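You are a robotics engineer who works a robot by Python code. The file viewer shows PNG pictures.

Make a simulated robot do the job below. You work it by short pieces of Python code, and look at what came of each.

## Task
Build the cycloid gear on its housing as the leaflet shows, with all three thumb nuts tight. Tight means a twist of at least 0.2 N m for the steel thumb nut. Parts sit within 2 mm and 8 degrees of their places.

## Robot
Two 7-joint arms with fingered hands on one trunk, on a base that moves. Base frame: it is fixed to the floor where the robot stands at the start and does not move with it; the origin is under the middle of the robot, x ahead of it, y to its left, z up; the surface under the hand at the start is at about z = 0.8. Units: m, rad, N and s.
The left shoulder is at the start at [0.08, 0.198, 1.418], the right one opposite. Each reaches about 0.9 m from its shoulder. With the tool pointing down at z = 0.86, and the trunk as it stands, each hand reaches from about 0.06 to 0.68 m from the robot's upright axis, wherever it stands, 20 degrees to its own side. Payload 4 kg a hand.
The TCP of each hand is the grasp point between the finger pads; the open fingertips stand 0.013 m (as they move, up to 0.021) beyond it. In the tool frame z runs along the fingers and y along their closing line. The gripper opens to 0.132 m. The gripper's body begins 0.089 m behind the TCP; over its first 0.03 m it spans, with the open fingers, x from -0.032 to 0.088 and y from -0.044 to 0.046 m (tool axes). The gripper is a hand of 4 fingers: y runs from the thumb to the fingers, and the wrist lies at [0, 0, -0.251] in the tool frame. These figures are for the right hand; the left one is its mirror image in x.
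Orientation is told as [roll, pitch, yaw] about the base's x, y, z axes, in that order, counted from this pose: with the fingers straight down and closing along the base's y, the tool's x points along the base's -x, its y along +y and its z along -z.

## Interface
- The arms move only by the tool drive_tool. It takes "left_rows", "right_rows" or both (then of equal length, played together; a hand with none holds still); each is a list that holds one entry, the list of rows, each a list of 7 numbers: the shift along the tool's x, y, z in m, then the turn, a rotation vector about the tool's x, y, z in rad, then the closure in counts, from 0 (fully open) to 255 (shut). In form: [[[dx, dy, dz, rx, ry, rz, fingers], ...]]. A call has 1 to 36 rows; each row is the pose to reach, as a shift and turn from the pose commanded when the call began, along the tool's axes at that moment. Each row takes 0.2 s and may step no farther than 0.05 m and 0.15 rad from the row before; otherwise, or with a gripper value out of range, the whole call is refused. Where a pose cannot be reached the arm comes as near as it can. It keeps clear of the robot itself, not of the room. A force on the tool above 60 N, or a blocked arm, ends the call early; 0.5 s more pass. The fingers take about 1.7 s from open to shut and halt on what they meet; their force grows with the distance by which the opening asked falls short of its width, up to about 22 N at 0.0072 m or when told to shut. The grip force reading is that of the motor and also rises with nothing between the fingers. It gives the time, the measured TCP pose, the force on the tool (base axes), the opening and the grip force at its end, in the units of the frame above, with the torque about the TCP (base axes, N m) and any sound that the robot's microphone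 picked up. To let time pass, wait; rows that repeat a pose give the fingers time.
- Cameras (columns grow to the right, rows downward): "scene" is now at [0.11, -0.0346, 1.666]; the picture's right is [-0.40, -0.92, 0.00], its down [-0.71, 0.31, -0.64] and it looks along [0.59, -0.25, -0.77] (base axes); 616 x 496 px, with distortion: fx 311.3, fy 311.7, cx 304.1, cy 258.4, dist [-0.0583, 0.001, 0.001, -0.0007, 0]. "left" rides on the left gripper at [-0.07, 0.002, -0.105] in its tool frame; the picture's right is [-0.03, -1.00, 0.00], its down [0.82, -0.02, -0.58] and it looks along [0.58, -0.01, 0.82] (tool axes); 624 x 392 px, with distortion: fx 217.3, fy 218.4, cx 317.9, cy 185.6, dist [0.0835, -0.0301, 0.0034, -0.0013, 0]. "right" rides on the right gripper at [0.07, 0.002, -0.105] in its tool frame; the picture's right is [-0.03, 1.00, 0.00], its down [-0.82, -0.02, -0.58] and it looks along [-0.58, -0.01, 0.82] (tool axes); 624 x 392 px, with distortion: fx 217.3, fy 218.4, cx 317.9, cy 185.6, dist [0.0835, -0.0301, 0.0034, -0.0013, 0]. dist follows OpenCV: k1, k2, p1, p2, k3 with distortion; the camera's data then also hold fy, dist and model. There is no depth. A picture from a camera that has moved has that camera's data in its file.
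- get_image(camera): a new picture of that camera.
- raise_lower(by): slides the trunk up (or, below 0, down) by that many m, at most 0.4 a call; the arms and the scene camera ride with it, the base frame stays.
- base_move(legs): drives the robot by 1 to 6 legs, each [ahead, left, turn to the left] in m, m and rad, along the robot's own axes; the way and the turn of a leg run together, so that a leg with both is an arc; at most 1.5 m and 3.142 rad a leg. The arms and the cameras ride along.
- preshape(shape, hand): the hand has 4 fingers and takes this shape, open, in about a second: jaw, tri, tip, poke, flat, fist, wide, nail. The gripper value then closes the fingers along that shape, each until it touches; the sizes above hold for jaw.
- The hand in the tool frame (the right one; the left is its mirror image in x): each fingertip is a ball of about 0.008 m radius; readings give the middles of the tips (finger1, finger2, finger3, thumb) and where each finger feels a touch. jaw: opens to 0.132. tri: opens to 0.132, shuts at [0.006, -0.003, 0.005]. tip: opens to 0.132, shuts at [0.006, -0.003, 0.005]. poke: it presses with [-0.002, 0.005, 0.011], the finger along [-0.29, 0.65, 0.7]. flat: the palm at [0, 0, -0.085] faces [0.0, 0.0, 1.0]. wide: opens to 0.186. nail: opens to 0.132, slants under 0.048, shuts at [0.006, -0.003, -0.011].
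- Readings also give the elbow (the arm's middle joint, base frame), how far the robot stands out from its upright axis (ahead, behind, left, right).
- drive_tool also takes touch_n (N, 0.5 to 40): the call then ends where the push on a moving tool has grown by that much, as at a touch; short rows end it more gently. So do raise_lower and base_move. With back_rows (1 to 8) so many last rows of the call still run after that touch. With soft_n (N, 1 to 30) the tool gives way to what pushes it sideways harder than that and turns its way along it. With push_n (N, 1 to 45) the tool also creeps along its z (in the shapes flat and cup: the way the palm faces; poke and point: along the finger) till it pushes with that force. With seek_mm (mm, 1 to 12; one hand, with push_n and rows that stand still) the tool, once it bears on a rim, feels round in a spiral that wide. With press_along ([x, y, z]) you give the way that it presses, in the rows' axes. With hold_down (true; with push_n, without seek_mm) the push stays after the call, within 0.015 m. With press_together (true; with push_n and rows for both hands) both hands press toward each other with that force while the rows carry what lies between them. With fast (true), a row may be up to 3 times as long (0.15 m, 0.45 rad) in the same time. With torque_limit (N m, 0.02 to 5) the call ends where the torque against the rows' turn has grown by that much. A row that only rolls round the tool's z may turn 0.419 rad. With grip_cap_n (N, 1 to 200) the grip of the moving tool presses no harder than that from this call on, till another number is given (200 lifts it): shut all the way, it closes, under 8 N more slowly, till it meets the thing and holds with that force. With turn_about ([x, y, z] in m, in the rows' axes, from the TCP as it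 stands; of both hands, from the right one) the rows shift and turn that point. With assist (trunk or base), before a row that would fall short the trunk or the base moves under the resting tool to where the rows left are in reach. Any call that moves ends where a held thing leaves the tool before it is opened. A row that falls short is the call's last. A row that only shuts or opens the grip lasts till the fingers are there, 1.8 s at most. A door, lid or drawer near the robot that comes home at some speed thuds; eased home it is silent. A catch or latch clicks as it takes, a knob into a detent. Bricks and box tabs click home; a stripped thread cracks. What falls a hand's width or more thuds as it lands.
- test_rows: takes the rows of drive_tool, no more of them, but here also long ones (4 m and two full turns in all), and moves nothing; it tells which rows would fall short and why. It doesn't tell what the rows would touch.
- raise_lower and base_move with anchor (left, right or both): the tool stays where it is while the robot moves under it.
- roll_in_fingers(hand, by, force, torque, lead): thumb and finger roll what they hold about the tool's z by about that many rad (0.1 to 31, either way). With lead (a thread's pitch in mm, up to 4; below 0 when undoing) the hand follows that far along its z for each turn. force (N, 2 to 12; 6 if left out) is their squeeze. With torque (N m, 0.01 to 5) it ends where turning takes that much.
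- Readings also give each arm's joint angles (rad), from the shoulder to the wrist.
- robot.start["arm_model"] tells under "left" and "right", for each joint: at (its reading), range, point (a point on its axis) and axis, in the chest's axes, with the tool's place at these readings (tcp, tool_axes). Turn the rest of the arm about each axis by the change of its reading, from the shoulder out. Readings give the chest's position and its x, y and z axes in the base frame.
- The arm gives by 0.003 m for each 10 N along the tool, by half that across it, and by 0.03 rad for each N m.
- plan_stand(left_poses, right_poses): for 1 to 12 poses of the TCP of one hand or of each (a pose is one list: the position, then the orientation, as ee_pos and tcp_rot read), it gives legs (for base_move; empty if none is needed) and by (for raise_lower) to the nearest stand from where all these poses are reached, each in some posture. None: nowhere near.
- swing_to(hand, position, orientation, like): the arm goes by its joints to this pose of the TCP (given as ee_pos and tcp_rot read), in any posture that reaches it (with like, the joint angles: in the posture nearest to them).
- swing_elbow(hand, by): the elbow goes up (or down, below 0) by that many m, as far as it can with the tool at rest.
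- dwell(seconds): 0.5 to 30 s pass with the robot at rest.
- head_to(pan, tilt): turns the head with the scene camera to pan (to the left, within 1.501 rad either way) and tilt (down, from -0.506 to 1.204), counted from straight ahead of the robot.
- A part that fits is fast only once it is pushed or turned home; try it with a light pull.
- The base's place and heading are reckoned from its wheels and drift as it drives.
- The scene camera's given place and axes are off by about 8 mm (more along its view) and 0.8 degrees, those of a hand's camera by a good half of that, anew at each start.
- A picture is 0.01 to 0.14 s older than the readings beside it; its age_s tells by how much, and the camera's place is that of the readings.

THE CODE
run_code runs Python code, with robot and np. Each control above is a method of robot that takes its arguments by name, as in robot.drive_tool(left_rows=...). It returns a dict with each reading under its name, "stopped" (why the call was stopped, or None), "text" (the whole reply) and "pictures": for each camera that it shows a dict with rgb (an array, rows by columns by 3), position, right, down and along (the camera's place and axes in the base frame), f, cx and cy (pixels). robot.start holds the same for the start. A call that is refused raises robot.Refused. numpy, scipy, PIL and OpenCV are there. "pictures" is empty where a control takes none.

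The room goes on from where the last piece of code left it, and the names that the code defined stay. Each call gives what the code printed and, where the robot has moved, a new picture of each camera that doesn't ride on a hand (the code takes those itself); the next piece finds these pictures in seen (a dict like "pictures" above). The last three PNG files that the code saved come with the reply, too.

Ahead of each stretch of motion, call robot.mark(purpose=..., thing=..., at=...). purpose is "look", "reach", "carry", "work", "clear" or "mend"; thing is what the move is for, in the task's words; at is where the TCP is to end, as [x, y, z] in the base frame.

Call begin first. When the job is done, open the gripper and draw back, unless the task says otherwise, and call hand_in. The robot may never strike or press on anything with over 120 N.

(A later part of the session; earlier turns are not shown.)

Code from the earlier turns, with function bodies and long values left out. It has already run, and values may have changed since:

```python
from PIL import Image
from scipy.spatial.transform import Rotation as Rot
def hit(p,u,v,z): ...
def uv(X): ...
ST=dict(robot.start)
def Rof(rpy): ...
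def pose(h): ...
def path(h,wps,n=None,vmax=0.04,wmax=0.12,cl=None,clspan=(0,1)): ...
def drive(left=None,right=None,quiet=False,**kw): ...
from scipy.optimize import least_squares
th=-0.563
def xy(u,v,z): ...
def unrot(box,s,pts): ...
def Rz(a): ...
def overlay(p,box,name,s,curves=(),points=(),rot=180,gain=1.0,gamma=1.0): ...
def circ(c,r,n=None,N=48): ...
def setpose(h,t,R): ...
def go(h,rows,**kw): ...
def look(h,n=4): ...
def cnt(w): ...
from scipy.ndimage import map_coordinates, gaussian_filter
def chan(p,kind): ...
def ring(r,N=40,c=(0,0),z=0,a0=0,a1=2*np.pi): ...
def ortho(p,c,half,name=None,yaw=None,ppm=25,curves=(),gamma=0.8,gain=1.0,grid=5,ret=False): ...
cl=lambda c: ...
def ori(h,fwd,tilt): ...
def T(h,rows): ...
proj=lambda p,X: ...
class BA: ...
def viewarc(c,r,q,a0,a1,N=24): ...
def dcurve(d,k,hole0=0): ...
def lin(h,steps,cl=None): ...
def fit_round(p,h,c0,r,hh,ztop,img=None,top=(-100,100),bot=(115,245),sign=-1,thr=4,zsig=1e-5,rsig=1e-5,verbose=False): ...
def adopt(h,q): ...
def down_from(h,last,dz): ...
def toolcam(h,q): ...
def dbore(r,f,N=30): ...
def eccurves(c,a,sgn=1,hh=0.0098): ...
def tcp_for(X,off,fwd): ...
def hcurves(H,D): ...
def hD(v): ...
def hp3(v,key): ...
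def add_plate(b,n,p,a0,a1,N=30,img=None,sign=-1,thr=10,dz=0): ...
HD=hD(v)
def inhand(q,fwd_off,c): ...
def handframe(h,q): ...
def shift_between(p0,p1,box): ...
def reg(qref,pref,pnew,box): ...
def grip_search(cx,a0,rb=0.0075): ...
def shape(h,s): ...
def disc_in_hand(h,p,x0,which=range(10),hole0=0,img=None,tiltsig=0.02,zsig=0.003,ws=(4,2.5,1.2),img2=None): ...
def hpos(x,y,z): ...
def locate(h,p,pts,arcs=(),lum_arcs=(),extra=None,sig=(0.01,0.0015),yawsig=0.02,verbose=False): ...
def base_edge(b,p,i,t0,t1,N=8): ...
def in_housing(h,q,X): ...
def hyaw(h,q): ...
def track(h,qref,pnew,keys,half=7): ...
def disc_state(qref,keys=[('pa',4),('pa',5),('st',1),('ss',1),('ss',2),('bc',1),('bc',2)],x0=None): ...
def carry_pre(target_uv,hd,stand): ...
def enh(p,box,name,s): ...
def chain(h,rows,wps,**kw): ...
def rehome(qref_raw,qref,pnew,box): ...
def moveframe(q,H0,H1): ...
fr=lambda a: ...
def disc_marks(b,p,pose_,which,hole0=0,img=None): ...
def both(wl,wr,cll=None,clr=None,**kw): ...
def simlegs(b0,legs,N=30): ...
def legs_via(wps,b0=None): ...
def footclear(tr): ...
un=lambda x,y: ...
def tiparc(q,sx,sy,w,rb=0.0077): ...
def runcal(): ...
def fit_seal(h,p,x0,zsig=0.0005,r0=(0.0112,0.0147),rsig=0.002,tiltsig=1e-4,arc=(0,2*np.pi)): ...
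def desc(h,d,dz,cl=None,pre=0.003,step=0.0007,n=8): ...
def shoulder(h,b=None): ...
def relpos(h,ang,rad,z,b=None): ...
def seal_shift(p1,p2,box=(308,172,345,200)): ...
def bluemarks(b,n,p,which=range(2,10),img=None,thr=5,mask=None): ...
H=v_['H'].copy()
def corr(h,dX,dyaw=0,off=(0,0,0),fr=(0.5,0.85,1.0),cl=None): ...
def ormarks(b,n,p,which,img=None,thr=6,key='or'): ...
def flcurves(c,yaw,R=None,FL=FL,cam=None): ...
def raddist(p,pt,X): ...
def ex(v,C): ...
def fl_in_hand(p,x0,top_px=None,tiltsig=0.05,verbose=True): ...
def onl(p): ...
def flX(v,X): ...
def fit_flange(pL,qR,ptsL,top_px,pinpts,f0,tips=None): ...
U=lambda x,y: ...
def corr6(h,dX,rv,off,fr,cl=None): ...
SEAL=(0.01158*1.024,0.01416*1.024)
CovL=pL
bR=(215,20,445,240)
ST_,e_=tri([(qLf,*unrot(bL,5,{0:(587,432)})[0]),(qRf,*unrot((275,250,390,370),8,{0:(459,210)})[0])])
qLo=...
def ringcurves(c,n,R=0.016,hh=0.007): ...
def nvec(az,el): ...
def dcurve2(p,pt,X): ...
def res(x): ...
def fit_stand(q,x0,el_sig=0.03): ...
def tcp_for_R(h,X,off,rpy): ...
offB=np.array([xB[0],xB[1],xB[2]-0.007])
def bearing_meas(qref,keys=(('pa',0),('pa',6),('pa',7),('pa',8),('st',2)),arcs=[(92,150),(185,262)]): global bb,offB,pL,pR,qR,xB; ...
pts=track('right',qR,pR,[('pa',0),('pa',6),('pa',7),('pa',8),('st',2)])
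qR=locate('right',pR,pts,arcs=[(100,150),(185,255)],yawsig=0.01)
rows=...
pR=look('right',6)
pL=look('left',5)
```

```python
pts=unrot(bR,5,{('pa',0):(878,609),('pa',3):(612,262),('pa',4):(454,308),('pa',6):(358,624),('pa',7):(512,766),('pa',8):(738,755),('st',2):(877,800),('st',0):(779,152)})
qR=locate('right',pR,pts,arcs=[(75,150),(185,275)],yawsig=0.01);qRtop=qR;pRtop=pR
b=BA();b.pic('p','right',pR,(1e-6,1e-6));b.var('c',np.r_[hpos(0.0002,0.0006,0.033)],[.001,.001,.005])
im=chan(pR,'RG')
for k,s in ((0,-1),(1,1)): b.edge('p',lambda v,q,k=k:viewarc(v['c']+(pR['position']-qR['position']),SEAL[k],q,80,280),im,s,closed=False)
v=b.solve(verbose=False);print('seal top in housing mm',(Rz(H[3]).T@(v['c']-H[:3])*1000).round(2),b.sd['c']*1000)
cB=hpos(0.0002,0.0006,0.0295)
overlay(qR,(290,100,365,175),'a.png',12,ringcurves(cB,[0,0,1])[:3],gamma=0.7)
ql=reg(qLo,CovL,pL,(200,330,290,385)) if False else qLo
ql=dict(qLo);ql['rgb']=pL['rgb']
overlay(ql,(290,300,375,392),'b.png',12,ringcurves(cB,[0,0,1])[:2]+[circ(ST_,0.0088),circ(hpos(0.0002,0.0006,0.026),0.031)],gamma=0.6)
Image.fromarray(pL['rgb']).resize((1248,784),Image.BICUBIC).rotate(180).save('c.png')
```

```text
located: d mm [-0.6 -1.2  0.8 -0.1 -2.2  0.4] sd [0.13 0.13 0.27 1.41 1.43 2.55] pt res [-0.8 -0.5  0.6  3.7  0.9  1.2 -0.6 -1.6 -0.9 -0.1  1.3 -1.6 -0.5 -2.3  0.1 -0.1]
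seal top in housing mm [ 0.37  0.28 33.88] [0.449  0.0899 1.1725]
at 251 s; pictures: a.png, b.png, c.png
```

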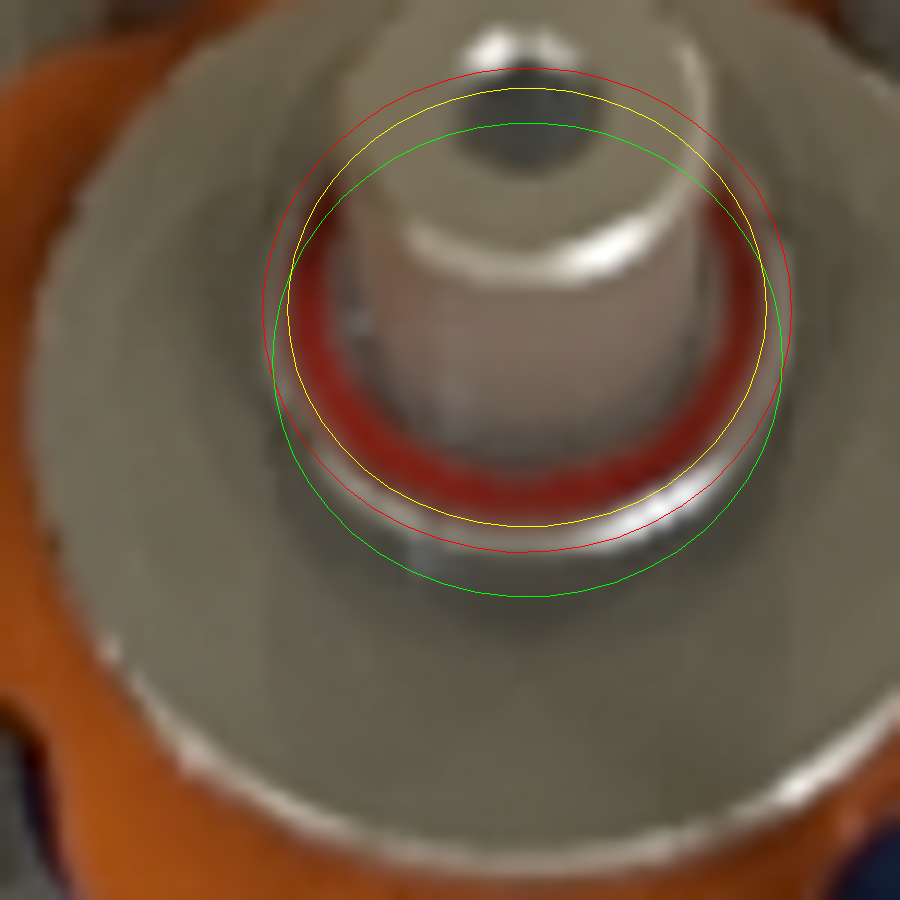

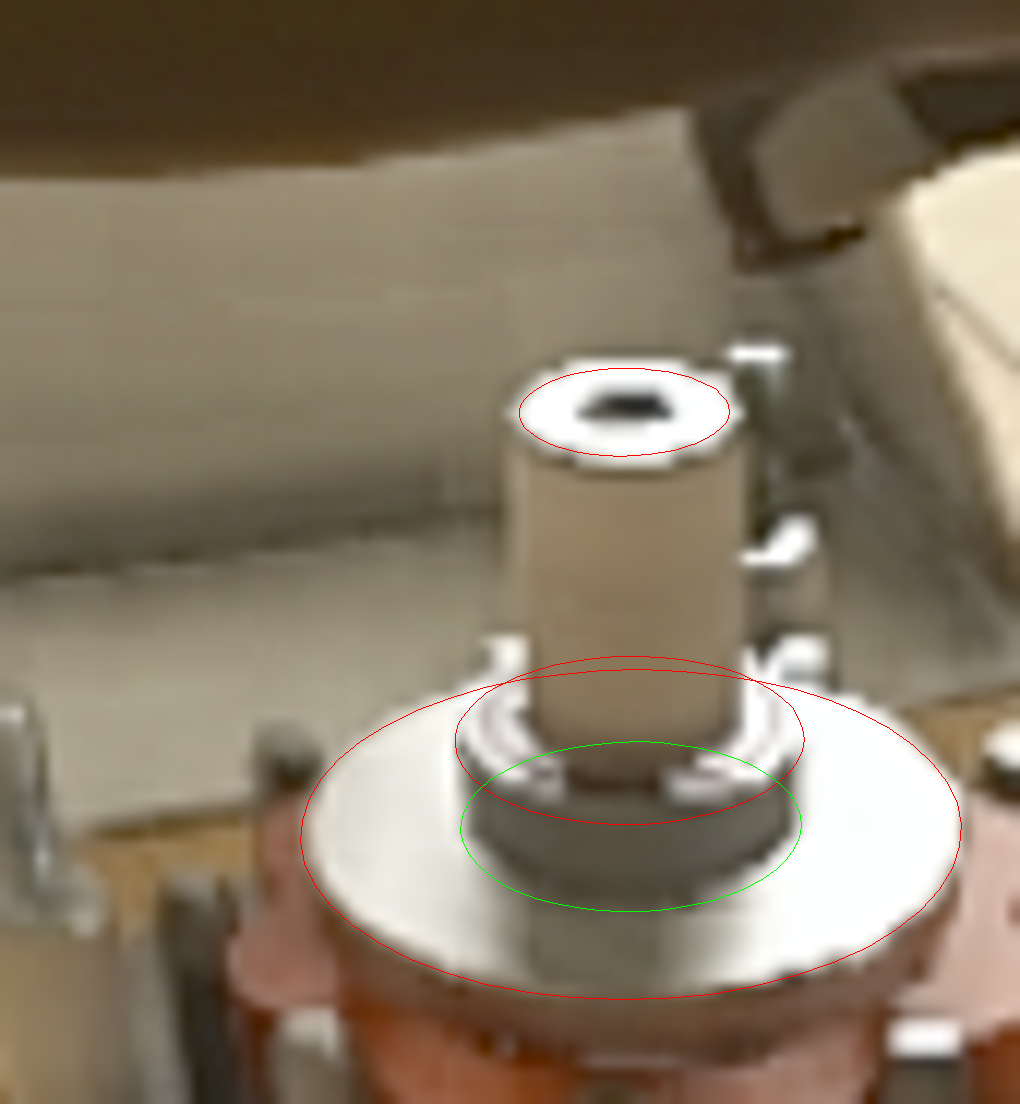

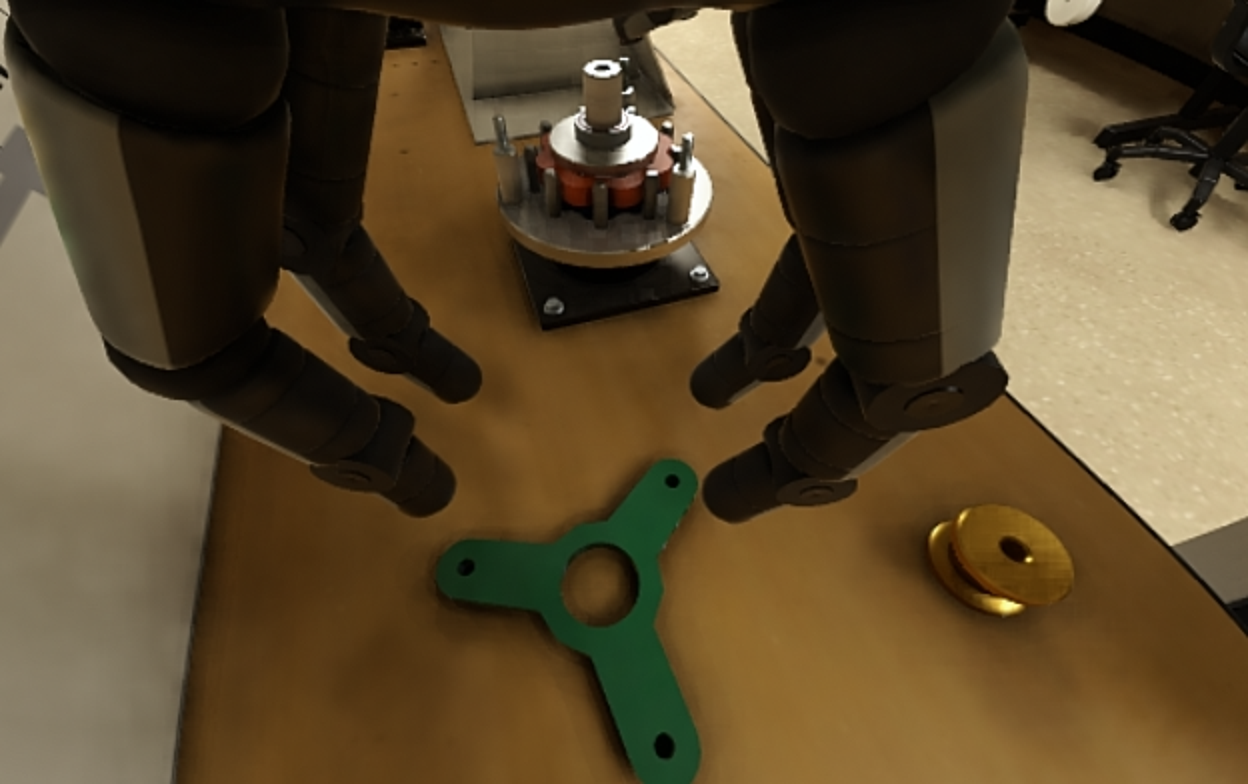

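```python
pL=look('left',8);ql=dict(qLo);ql['rgb']=pL['rgb'];ql['raw']=pL['raw'] if 'raw' in pL else pL
print(qLo['t'],pL['t'])
cC=hit(ql,*un(600,585),0.8085);print(cC,uv(cC))
ortho(ql,cC,0.075,'a.png',yaw=th-np.pi/2,ppm=7,gamma=0.6,grid=10)
for x,y in ((672,481),(466,567),(664,746)):
    X=hit(ql,*un(x,y),0.8085);d=uv(X)-uv(cC);print(np.hypot(d[0],d[1]),np.degrees(np.arctan2(d[1],d[0])))
overlay(pL,(260,0,420,170),'b.png',6,[],gamma=0.6)
```

```text
cam-tool [ 0.66   -0.1873  0.8932] [-0.0071  0.0004  0.6574] minus cmd mm [ 2.1 -2.6 -1.8]
[ 0.6606 -0.187   0.8926] [ 0.66   -0.1873  0.8932]
[ 0.6764 -0.1689  0.8085] [0.6622 0.2182 0.8085]
0.0568445264425121 -144.5856181586169
0.05633538758725564 -26.46846910078397
0.05485612021195154 94.97414015956468
at 251 s; pictures: a.png, b.png
```

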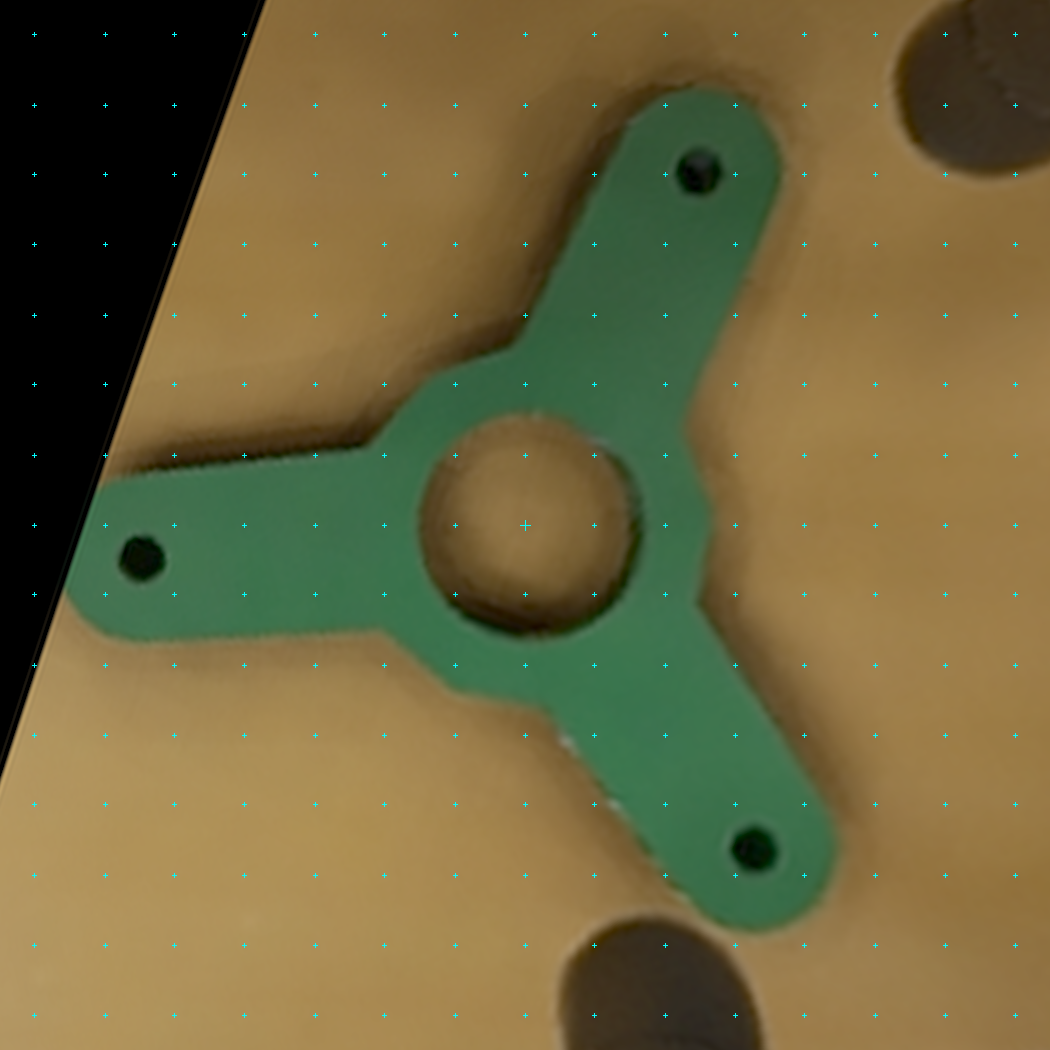

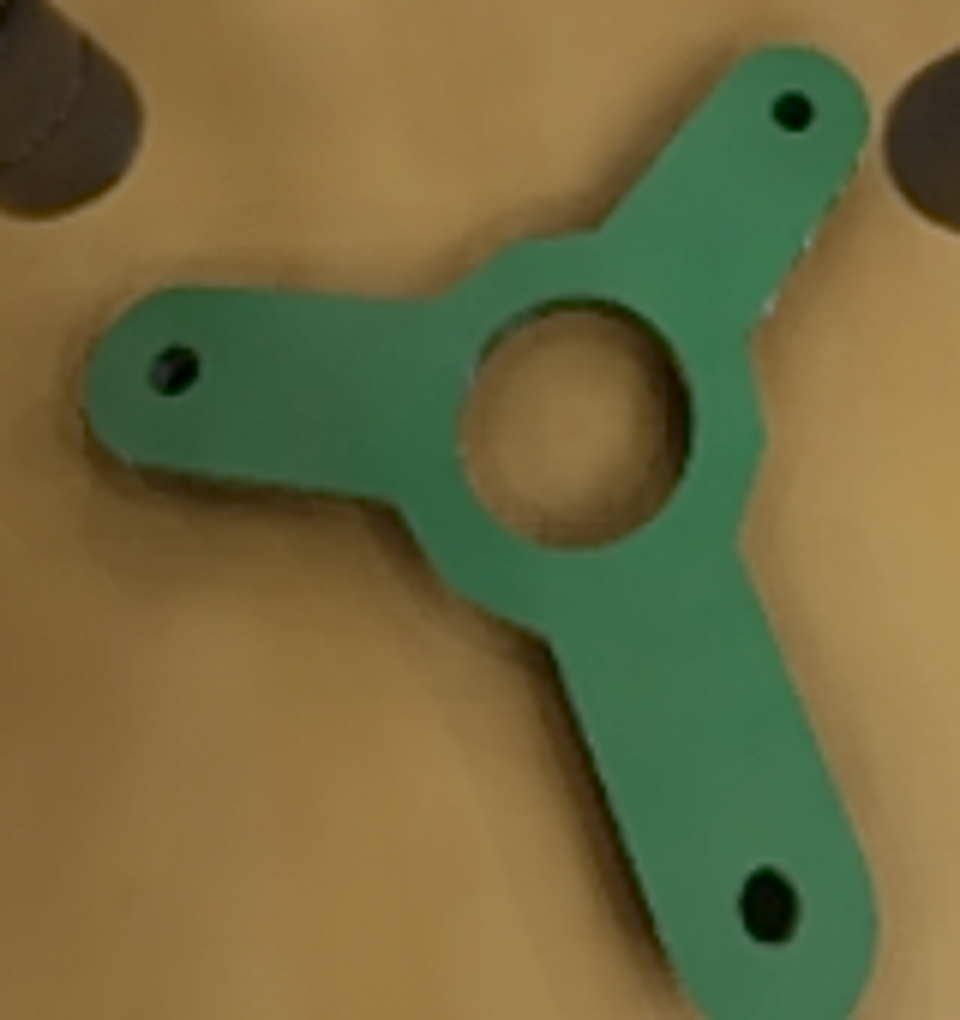

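```python
CV=dict(R=0.056,Rv=0.026,rt=0.012,rb=0.0162,rh=0.0032)
def cov_local(G):
    """open polylines of the outline (ccw), bore and holes in the cover's frame (arm 0 along x)"""
    segs=[];V=lambda a:G['Rv']*np.array([np.cos(np.radians(a)),np.sin(np.radians(a)),0])
    L=lambda a,b,n:a+(b-a)*np.linspace(0.12,0.88,n)[:,None]
    for k in range(3):
        A=Rz(2*np.pi/3*k)
        s=[L(V(-30),np.array([G['R'],-G['rt'],0]),9),ring(G['rt'],14,(G['R'],0),0,-np.pi/2,np.pi/2+np.pi/13),L(np.array([G['R'],G['rt'],0]),V(30),9),L(V(30),V(60),4),L(V(60),V(90),4)]
        segs.append(np.vstack(s)@A.T)
    holes=[ring(G['rh'],16,(G['R'],0))@Rz(2*np.pi/3*k).T for k in range(3)]
    return np.vstack(segs),ring(G['rb'],40),holes
def cov_R(x): return Rot.from_rotvec([x[4],x[5],0]).as_matrix()@Rz(x[3])
def cov_curves(x,G=None,dz=0):
    o,b_,hs=cov_local(G or CV);R=cov_R(x);return [cl((c+[0,0,dz])@R.T+x[:3]) for c in [o,b_]+hs]
def edge_n(q,P,N,img,w,thr):
    """P: 3D points, N: 3D outward normals (img is brighter inside)"""
    u=proj(q,P);t=proj(q,P+1e-4*np.cross([0,0,1],N))-u;n=np.c_[t[:,1],-t[:,0]];n/=np.linalg.norm(n,axis=1)[:,None]
    n*=np.sign(np.sum((proj(q,P+1e-4*N)-u)*n,1))[:,None]
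    s=np.arange(-w-1,w+1.01,0.125);Q=u[:,None]+s[None,:,None]*n[:,None]
    v=map_coordinates(img,[Q[...,1],Q[...,0]],order=3,mode='nearest');g=-(v[:,8:]-v[:,:-8]);s2=s[4:-4];k=g.argmax(1)
    ok=(g.max(1)>thr)&(k>2)&(k<len(s2)-3)&(u[:,0]>3)&(u[:,0]<620)&(u[:,1]>3)&(u[:,1]<388)
    i=np.where(ok)[0];return i,u[i]+s2[k[i]][:,None]*n[i],n[i]
def cov_pts(x,G):
    o,b_,hs=cov_local(G);R=cov_R(x);P=[];N=[];K=[]
    for j,(c,sg) in enumerate([(o,1),(b_,-1)]+[(h_,-1) for h_ in hs]):
        t=np.roll(c,-1,0)-np.roll(c,1,0);n=np.c_[t[:,1],-t[:,0],0*t[:,0]];n*=sg/np.linalg.norm(n,axis=1)[:,None]
        P.append(c@R.T+x[:3]);N.append(n@R.T);K+= [j]*len(c)
    return np.vstack(P),np.vstack(N),np.array(K)
def fit_cover(q,x0,sg,free=(),ws=(4,2.5,1.5),mask=None,verbose=True):
    G=dict(CV);a=q['rgb'].astype(float);imG=a[...,1]-a[...,0];imY=a[...,1]
    x=np.r_[x0,[G[k] for k in free]];mu=x.copy();sg=np.r_[sg,[0.002]*len(free)]
    GG=lambda x:{**G,**dict(zip(free,x[6:]))}
    for w in ws:
        P,N,K=cov_pts(x,GG(x));away=np.sum((P-q['position'])*N,1)>0
        A_=np.where((K<2)&away)[0];B_=np.where(K>=2)[0];ob=[]
        for I,im,thr in ((A_,imG,12),(B_,imY,8)):
            i,pt,n=edge_n(q,P[I],N[I],im,w,thr)
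            if mask is not None: m=mask(pt);i,pt,n=i[m],pt[m],n[m]
            ob.append((I[i],pt,n))
        I,pt,n=[np.concatenate(z) for z in zip(*ob)]
        def res(x):
            r=np.sum((proj(q,cov_pts(x,GG(x))[0][I])-pt)*n,1)/0.3
            return np.r_[0.7*np.sign(r)*np.sqrt(np.log1p(r*r)),(x-mu)/sg]
        s=least_squares(res,x,x_scale=np.minimum(sg,0.002));x=s.x
    sd=np.sqrt(np.diag(np.linalg.inv(s.jac.T@s.jac)))
    if verbose: print('  cover',(x[:3]*1000).round(2),'yaw,tilts deg',np.degrees(x[3:6]).round(2),'sd',(sd[:3]*1000).round(2),np.degrees(sd[3:6]).round(2),dict(zip(free,(x[6:]*1000).round(2))),'med',np.median(np.abs(s.fun)).round(2),len(I))
    return x[:6],GG(x)
xC,G=fit_cover(ql,np.r_[cC[:2],0.8085,th+np.radians(-145.3),0,0],[.005,.005,.005,.05,1e-4,1e-4],free=('Rv','rt','rb','rh'))
print(uv(xC[:3]),np.degrees(xC[3]-th));CV.update(G)
overlay(ql,(260,0,420,170),'b.png',6,cov_curves(xC)+[(c,(255,255,0)) for c in cov_curves(xC,dz=-0.007)[:2]],gamma=0.6)
u=proj(qRtop,xC[:3])[0];print(u);bx=(int(u[0])-55,int(u[1])-50,int(u[0])+55,int(u[1])+50)
overlay(qRtop,bx,'a.png',9,[],gamma=0.6)
```

```text
cover [ 675.68 -169.6   808.51] yaw,tilts deg [-177.55   -0.     -0.  ] sd [0.06 0.06 0.25] [0.05 0.01 0.01] {'Rv': np.float64(26.02), 'rt': np.float64(11.92), 'rb': np.float64(16.25), 'rh': np.float64(3.35)} med 0.25 138
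[0.6619 0.2172 0.8085] -145.29194801822345
[430.9313 230.4215]
at 251 s; pictures: b.png, a.png
```

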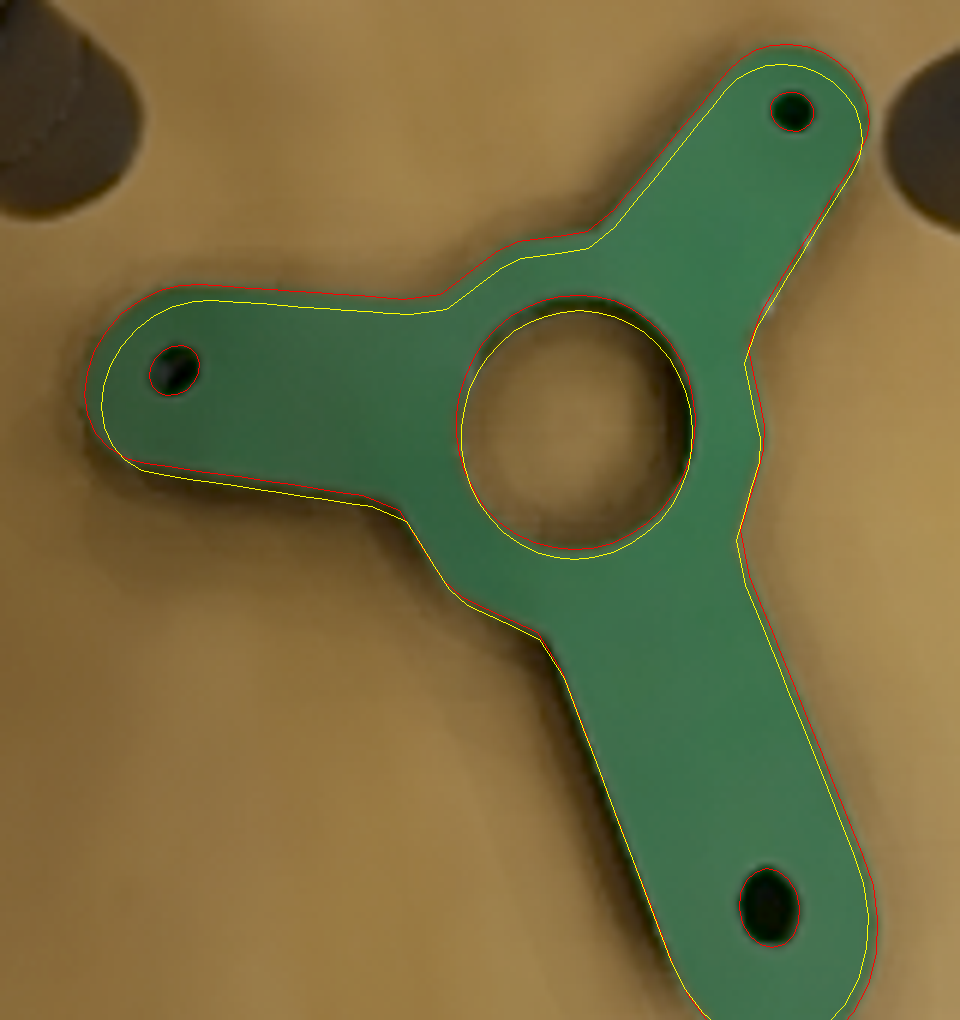

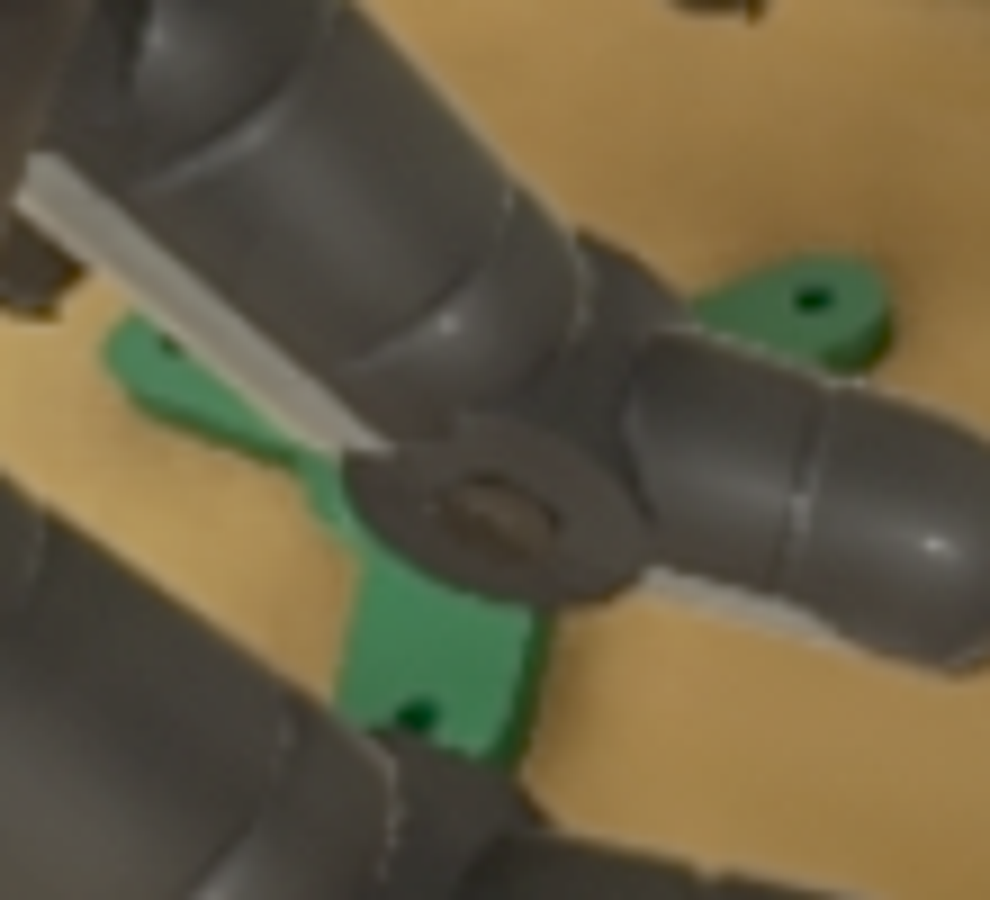

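```python
fwC=xC[3];offC=np.array([0,-0.0293,0])
gC=tcp_for(np.r_[xC[:2],0.797],offC,fwC);print(uv(gC))
fwP=H[3]+np.radians(330);print(np.degrees((fwP-th+np.pi)%(2*np.pi)-np.pi))
tP=tcp_for(np.r_[H[:2],0.872],offC,fwP)
rows=path('left',[(gC+[0,0,0.04],ori('left',fwC,0)),(gC,None),(gC+[0,0,0.11],None),(tP+[0,0,0.045],ori('left',fwP,0)),(tP,None)],vmax=0.045)
print(len(rows),robot.test_rows(left_rows=[rows])['text'][:600])
tR=xy(0.437,-0.095,0.895)
p0,_=pose('right')
rr=path('right',[(np.r_[p0[:2]+0.55*(tR[:2]-p0[:2]),0.925],None),(tR,[0,0,0])],cl=cnt(0.06))
print(len(rr),T('right',rr))
```

```text
[0.6378 0.2005 0.797 ]
-121.11521420468834
22 left hand would fall short: row 16, 17, 18, 19, 20, 21, 22 (row 16: the arm would meet the other arm; short by 0.019 m and 0.035 rad; no clear posture reaches the last pose from here; it does with the base -0.071 m ahead and -0.071 to the left and the trunk moved by -0.15; it does with the tool turned by [-0.227, 0.471, 0.0] rad about the base axes; with assist the robot looks for a place from which the rows are in reach)
left fingertips at the last pose, as now bent (base frame): [[0.474, -0.28, 0.865], [0.442, -0.297, 0.865], [0.478, -0.369, 0.866], [0.51, -0.353, 0.866]]
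5 every row is in reach
at 251 s; pictures: scene
```

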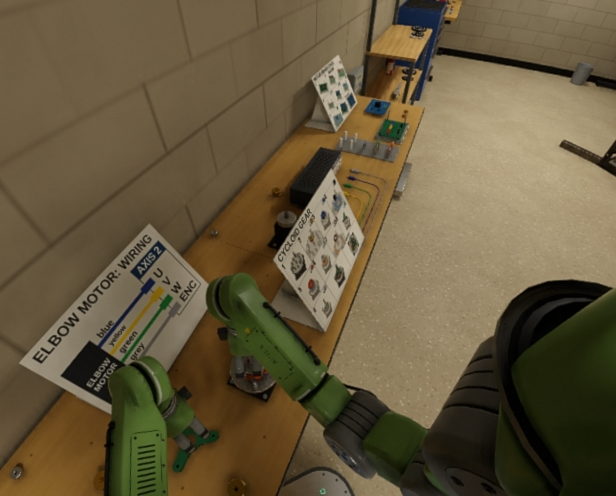

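```python
rr2=rr+[rr[-1]]*(len(rows)-len(rr))
print(robot.test_rows(left_rows=[rows],right_rows=[rr2])['text'][:900])
print(np.linalg.norm(uv(tP)[:2]-shoulder('left')))
```

```text
every row is in reach
left fingertips at the last pose, as now bent (base frame): [[0.474, -0.28, 0.865], [0.442, -0.297, 0.865], [0.478, -0.369, 0.866], [0.51, -0.353, 0.866]]
right fingertips at the last pose, as now bent (base frame): [[0.301, -0.282, 0.906], [0.337, -0.282, 0.906], [0.337, -0.346, 0.906], [0.301, -0.346, 0.906]]
0.4650705804332463
at 251 s; pictures: scene
```

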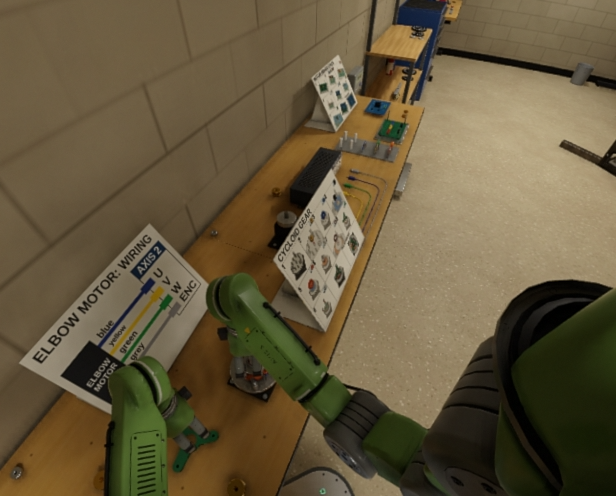

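```python
robot.mark(purpose="reach",thing="cover",at=[float(v) for v in gC])
shape('left','nail')
rl,rr=both([(gC+[0,0,0.055],ori('left',fwC+0.12,0)),(gC+[0,0,0.016],ori('left',fwC,0))],[(np.r_[p0[:2]+0.55*(tR[:2]-p0[:2]),0.925],None),(tR,[0,0,0])],cll=cnt(0.052),clr=cnt(0.06),vmax=0.03)
rl=path('left',[(gC+[0,0,0.055],ori('left',fwC+0.12,0)),(gC+[0,0,0.016],ori('left',fwC,0))],n=len(rr),cl=cnt(0.052),clspan=(0,0.75))
print(len(rl),len(rr))
r=drive(left=rl,right=rr)
setpose('left',gC+[0,0,0.016],Rof(ori('left',fwC,0)));setpose('right',tR,Rof([0,0,0]))
print(ST['left_fingertips'],ST['right_fingertips'])
pL=look('left',6);pR=look('right',6)
ql=toolcam('left',pL)
xc0=np.r_[handframe('left',pL).T@(xC[:3]-pL['t']),np.pi/2,0,0]
xc,_=fit_cover(ql,xc0,[.005,.005,.004,.05,2e-3,2e-3]);print(xc0)
overlay(ql,(160,0,480,260),'a.png',4,cov_curves(xc)+[(c,(255,255,0)) for c in cov_curves(xc,dz=-0.007)[:2]],gamma=0.6)
Image.fromarray(pR['rgb']).resize((1248,784),Image.BICUBIC).rotate(180).save('b.png')
```

```text
7 7
t 254.0 stopped: None base [0.4403, 0.1332, -1.326]
  left [0.6485, -0.1741, 0.8102] [-0.005, -0.002, 0.041] F [-0.5, -0.3, 1.1] T [0.01, 0.0, 0.01] w 0.0541 g 0.1 q [-0.257, -0.665, 0.876, 1.339, 2.543, 1.871, -0.541]
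  right [0.3187, -0.3128, 0.8952] [0.001, -0.002, -0.001] F [-0.3, -0.8, -0.4] T [0.0, 0.01, 0.02] w 0.0583 g 0.0 q [0.082, -0.367, 0.651, 1.602, 2.224, 2.414, -0.763]
  | left joints allow a turn about the tool's z of: [2.443, -3.491]
  | right joints allow a turn about the tool's z of: [3.84, -2.443]
  | stops so far: 1
[[-0.0184, 0.034, -0.0076], [0.018, 0.0337, -0.0085], [0.0179, -0.0334, -0.0084], [-0.018, -0.0353, -0.0064]] [[0.0183, 0.0373, -0.002], [-0.0179, 0.0379, -0.0028], [-0.0186, -0.0376, -0.003], [0.0184, -0.0385, -0.003]]
  cam-tool [ 0.6486 -0.174   0.8105] [-0.0063 -0.0018  0.0386] minus cmd mm [ 2.2 -3.1 -2.5]
  cam-tool [ 0.3179 -0.313   0.8926] [-0.0016  0.0006  0.001 ] minus cmd mm [-0.9  0.6 -2.4]
  cover [  3.68 -27.92  -1.37] yaw,tilts deg [90.17  0.08  0.01] sd [0.04 0.03 0.06] [0.04 0.07 0.09] {} med 0.27 143
[ 0.0033 -0.0272 -0.002   1.5708  0.      0.    ]
at 254 s; pictures: scene, a.png, b.png
```

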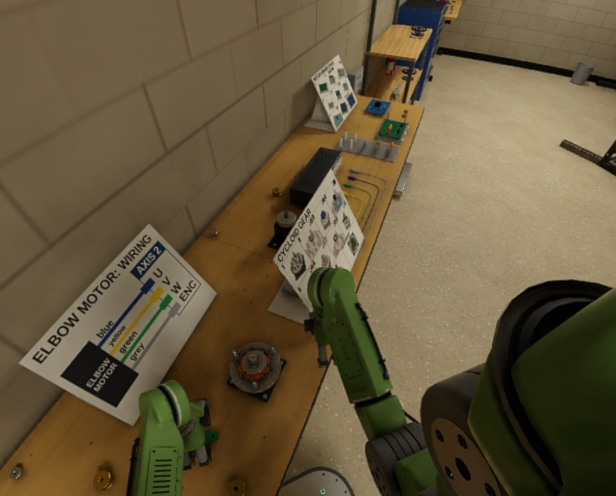

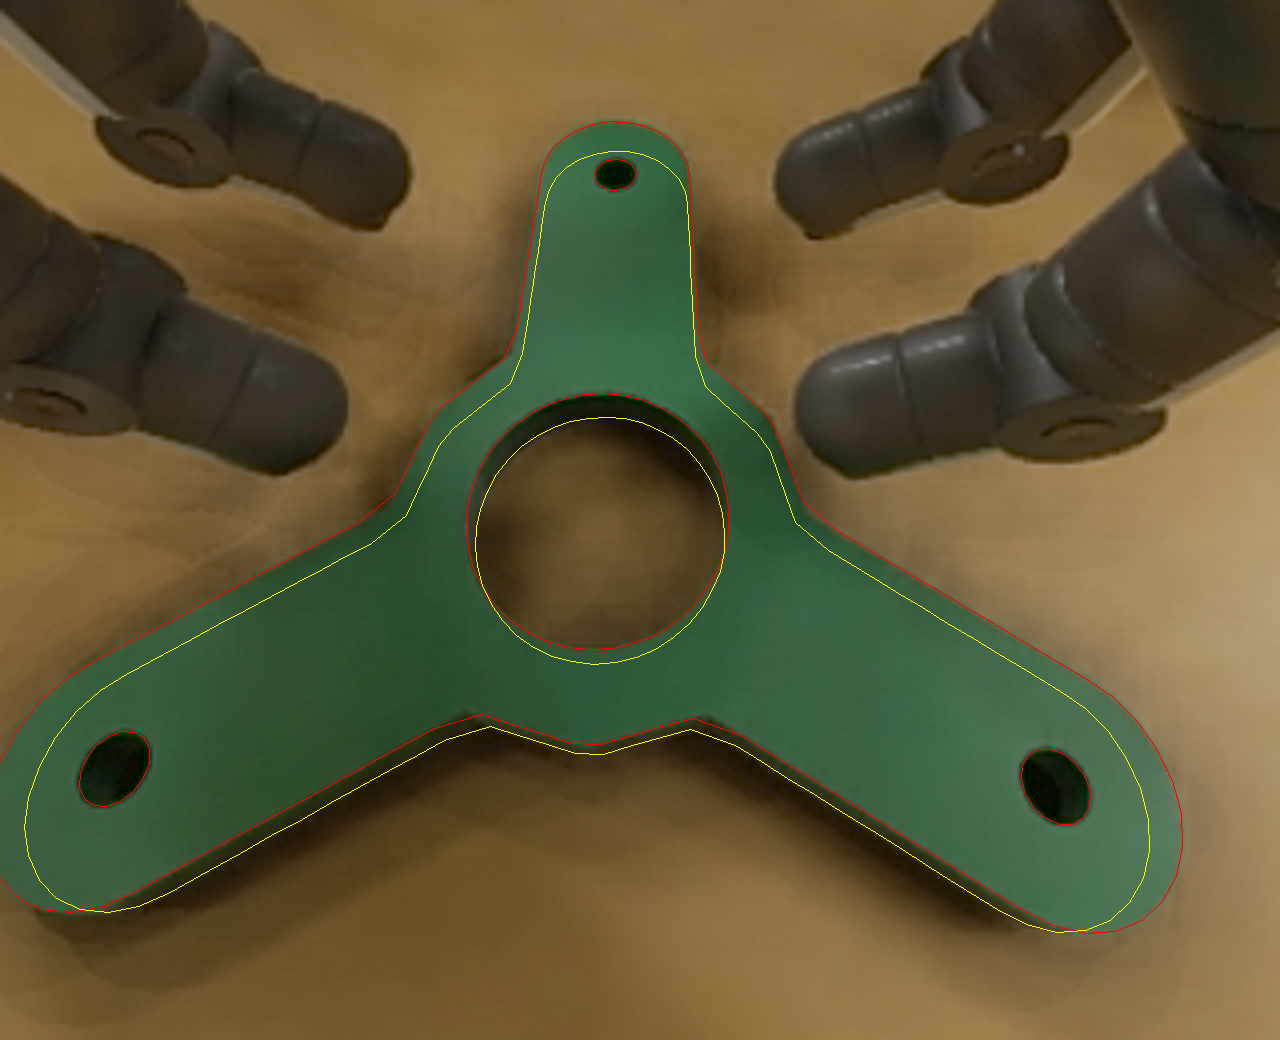

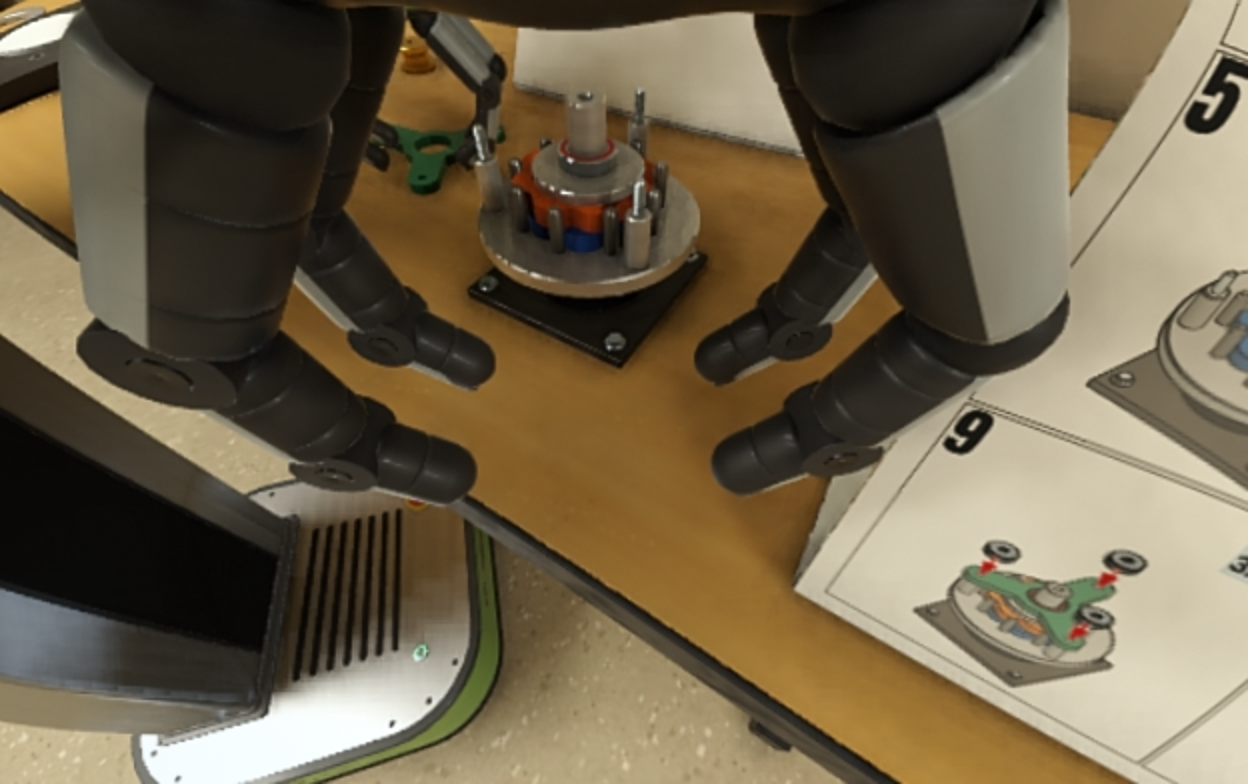

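```python
Hf=handframe('left',pL);d=Hf@np.array([xc[0]-0.0001,xc[1]+0.0298,0]);d[2]=0
rows=lin('left',[d*0.7-[0,0,0.001],d-[0,0,0.003],d-[0,0,0.006]]+[d-[0,0,0.0075+0.001*i] for i in range(7)],cl=cnt(0.0485))
r=go('left',rows,touch_n=2.5)
print(ST['left_fingertips'])
pL=look('left',5);ql=toolcam('left',pL)
xc,_=fit_cover(ql,[0.0001,-0.0298,0.0095,np.pi/2,0,0],[.005,.005,.004,.05,2e-3,2e-3])
overlay(ql,(160,0,480,260),'a.png',4,cov_curves(xc),gamma=0.6)
```

```text
t 256.4 stopped: None base [0.4403, 0.1332, -1.326]
  left [0.6461, -0.1692, 0.7987] [-0.007, -0.001, 0.042] F [-0.1, -0.6, 2.1] T [0.02, -0.01, 0.01] w 0.0491 g 0.0 q [-0.26, -0.656, 0.843, 1.33, 2.566, 1.824, -0.513]
  | left_touch: [[-0.0171, 0.0277, -0.0022], [0.0201, 0.0276, -0.0029], -, -]
  | left joints allow a turn about the tool's z of: [2.618, -3.491]
  | stops so far: 1
  cmd [ 0.6444 -0.1673  0.7995] [0.     0.     0.0428] reading-cmd mm [ 1.7 -1.9 -0.8]
[[-0.0182, 0.0316, -0.01], [0.0179, 0.0334, -0.01], [0.018, -0.0317, -0.0098], [-0.0175, -0.032, -0.0101]]
  cam-tool [ 0.647  -0.1699  0.7997] [-0.0093 -0.0006  0.0406] minus cmd mm [ 2.7 -2.6  0.2]
  cover [ -0.43 -28.87  10.8 ] yaw,tilts deg [90.09  0.08 -0.09] sd [0.04 0.03 0.05] [0.04 0.06 0.08] {} med 0.3 131
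at 256 s; pictures: scene, a.png
```

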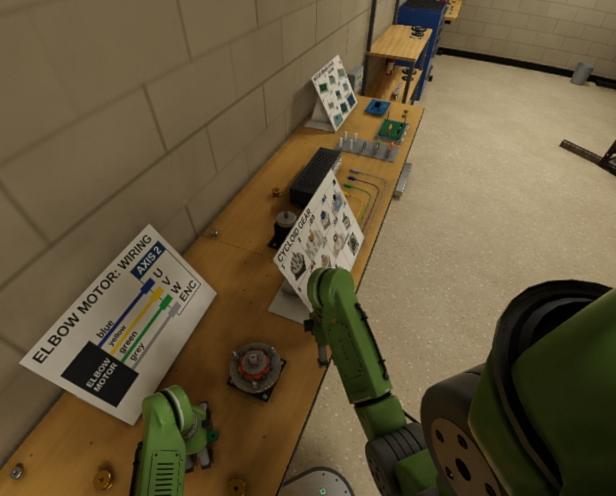

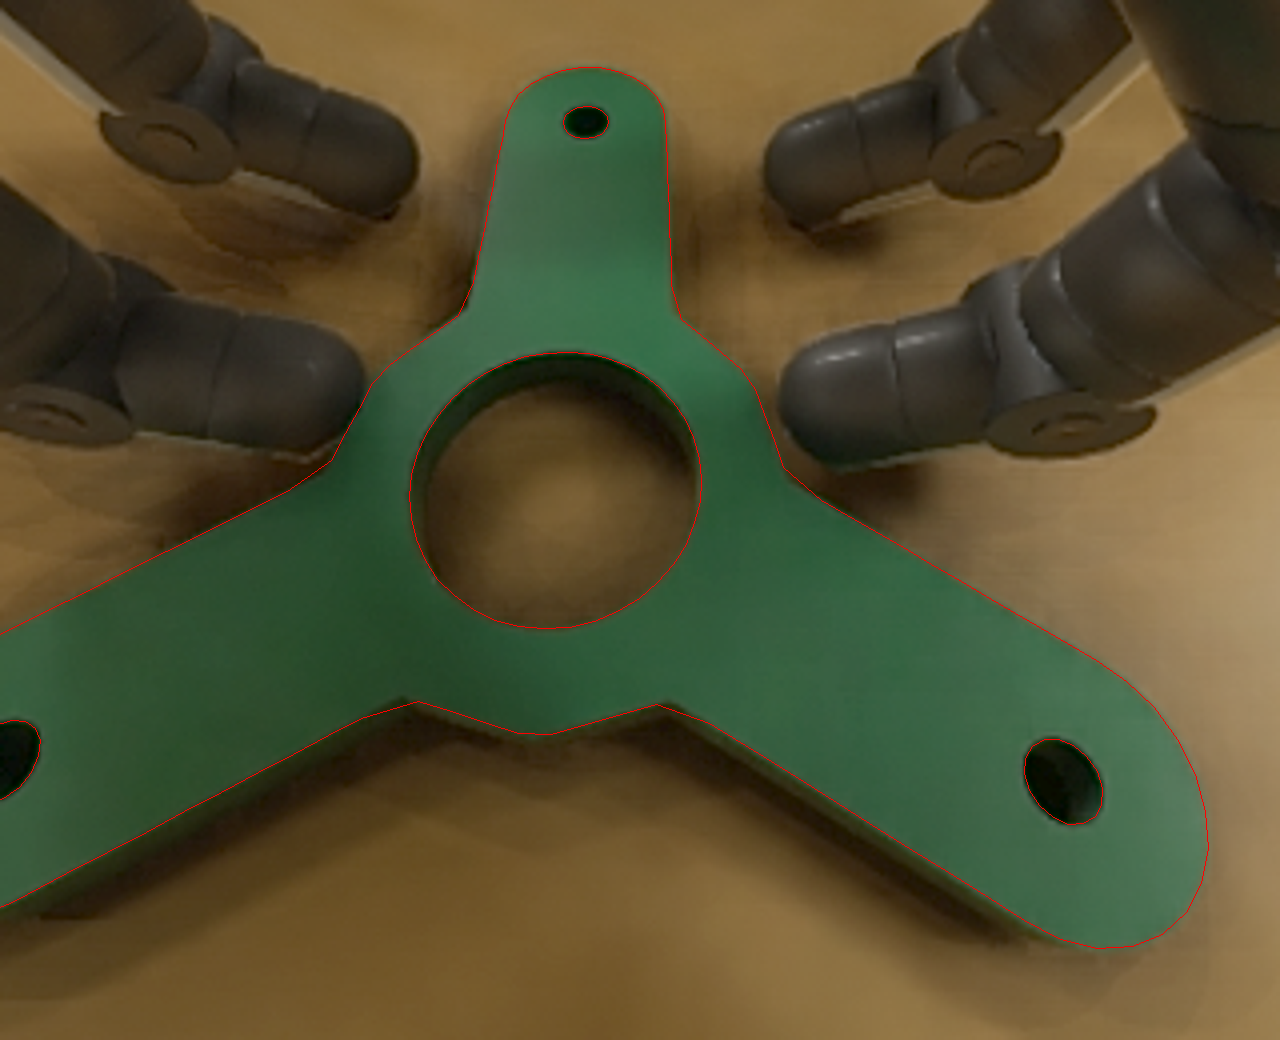

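```python
rows=[[0,0,0,0,0,0,255.]]*7
r=go('left',rows,push_n=4,grip_cap_n=12)
print(ST['left_fingertips'])
pL=look('left',5);ql=toolcam('left',pL)
xc,_=fit_cover(ql,xc,[.005,.005,.004,.05,.05,.05])
overlay(ql,(190,40,450,240),'a.png',4,cov_curves(xc),gamma=0.6)
```

```text
t 258.8 stopped: None base [0.4403, 0.1332, -1.326]
  left [0.6471, -0.1703, 0.7968] [-0.013, -0.006, 0.041] F [-0.7, -0.4, 3.2] T [-0.09, -0.11, 0.01] w 0.0388 g 12.3 q [-0.262, -0.653, 0.838, 1.328, 2.567, 1.813, -0.506]
  | left_touch: [[-0.0195, 0.0228, -0.0099], [0.0184, 0.0118, -0.0109], [0.0185, -0.0122, -0.011], [-0.0196, -0.0253, -0.0073]]
  | left joints allow a turn about the tool's z of: [2.618, -3.491]
  | stops so far: 1
[[-0.0178, 0.0277, -0.0112], [0.0178, 0.0179, -0.012], [0.0177, -0.0186, -0.0112], [-0.0187, -0.03, -0.0101]]
  cam-tool [ 0.6475 -0.1695  0.7958] [-0.0096 -0.0038  0.0398] minus cmd mm [ 0.4  0.8 -1. ]
  cover [ -0.16 -29.66  12.63] yaw,tilts deg [89.01  0.34 -0.32] sd [0.06 0.03 0.05] [0.04 0.07 0.12] {} med 0.29 112
at 259 s; pictures: scene, a.png
```

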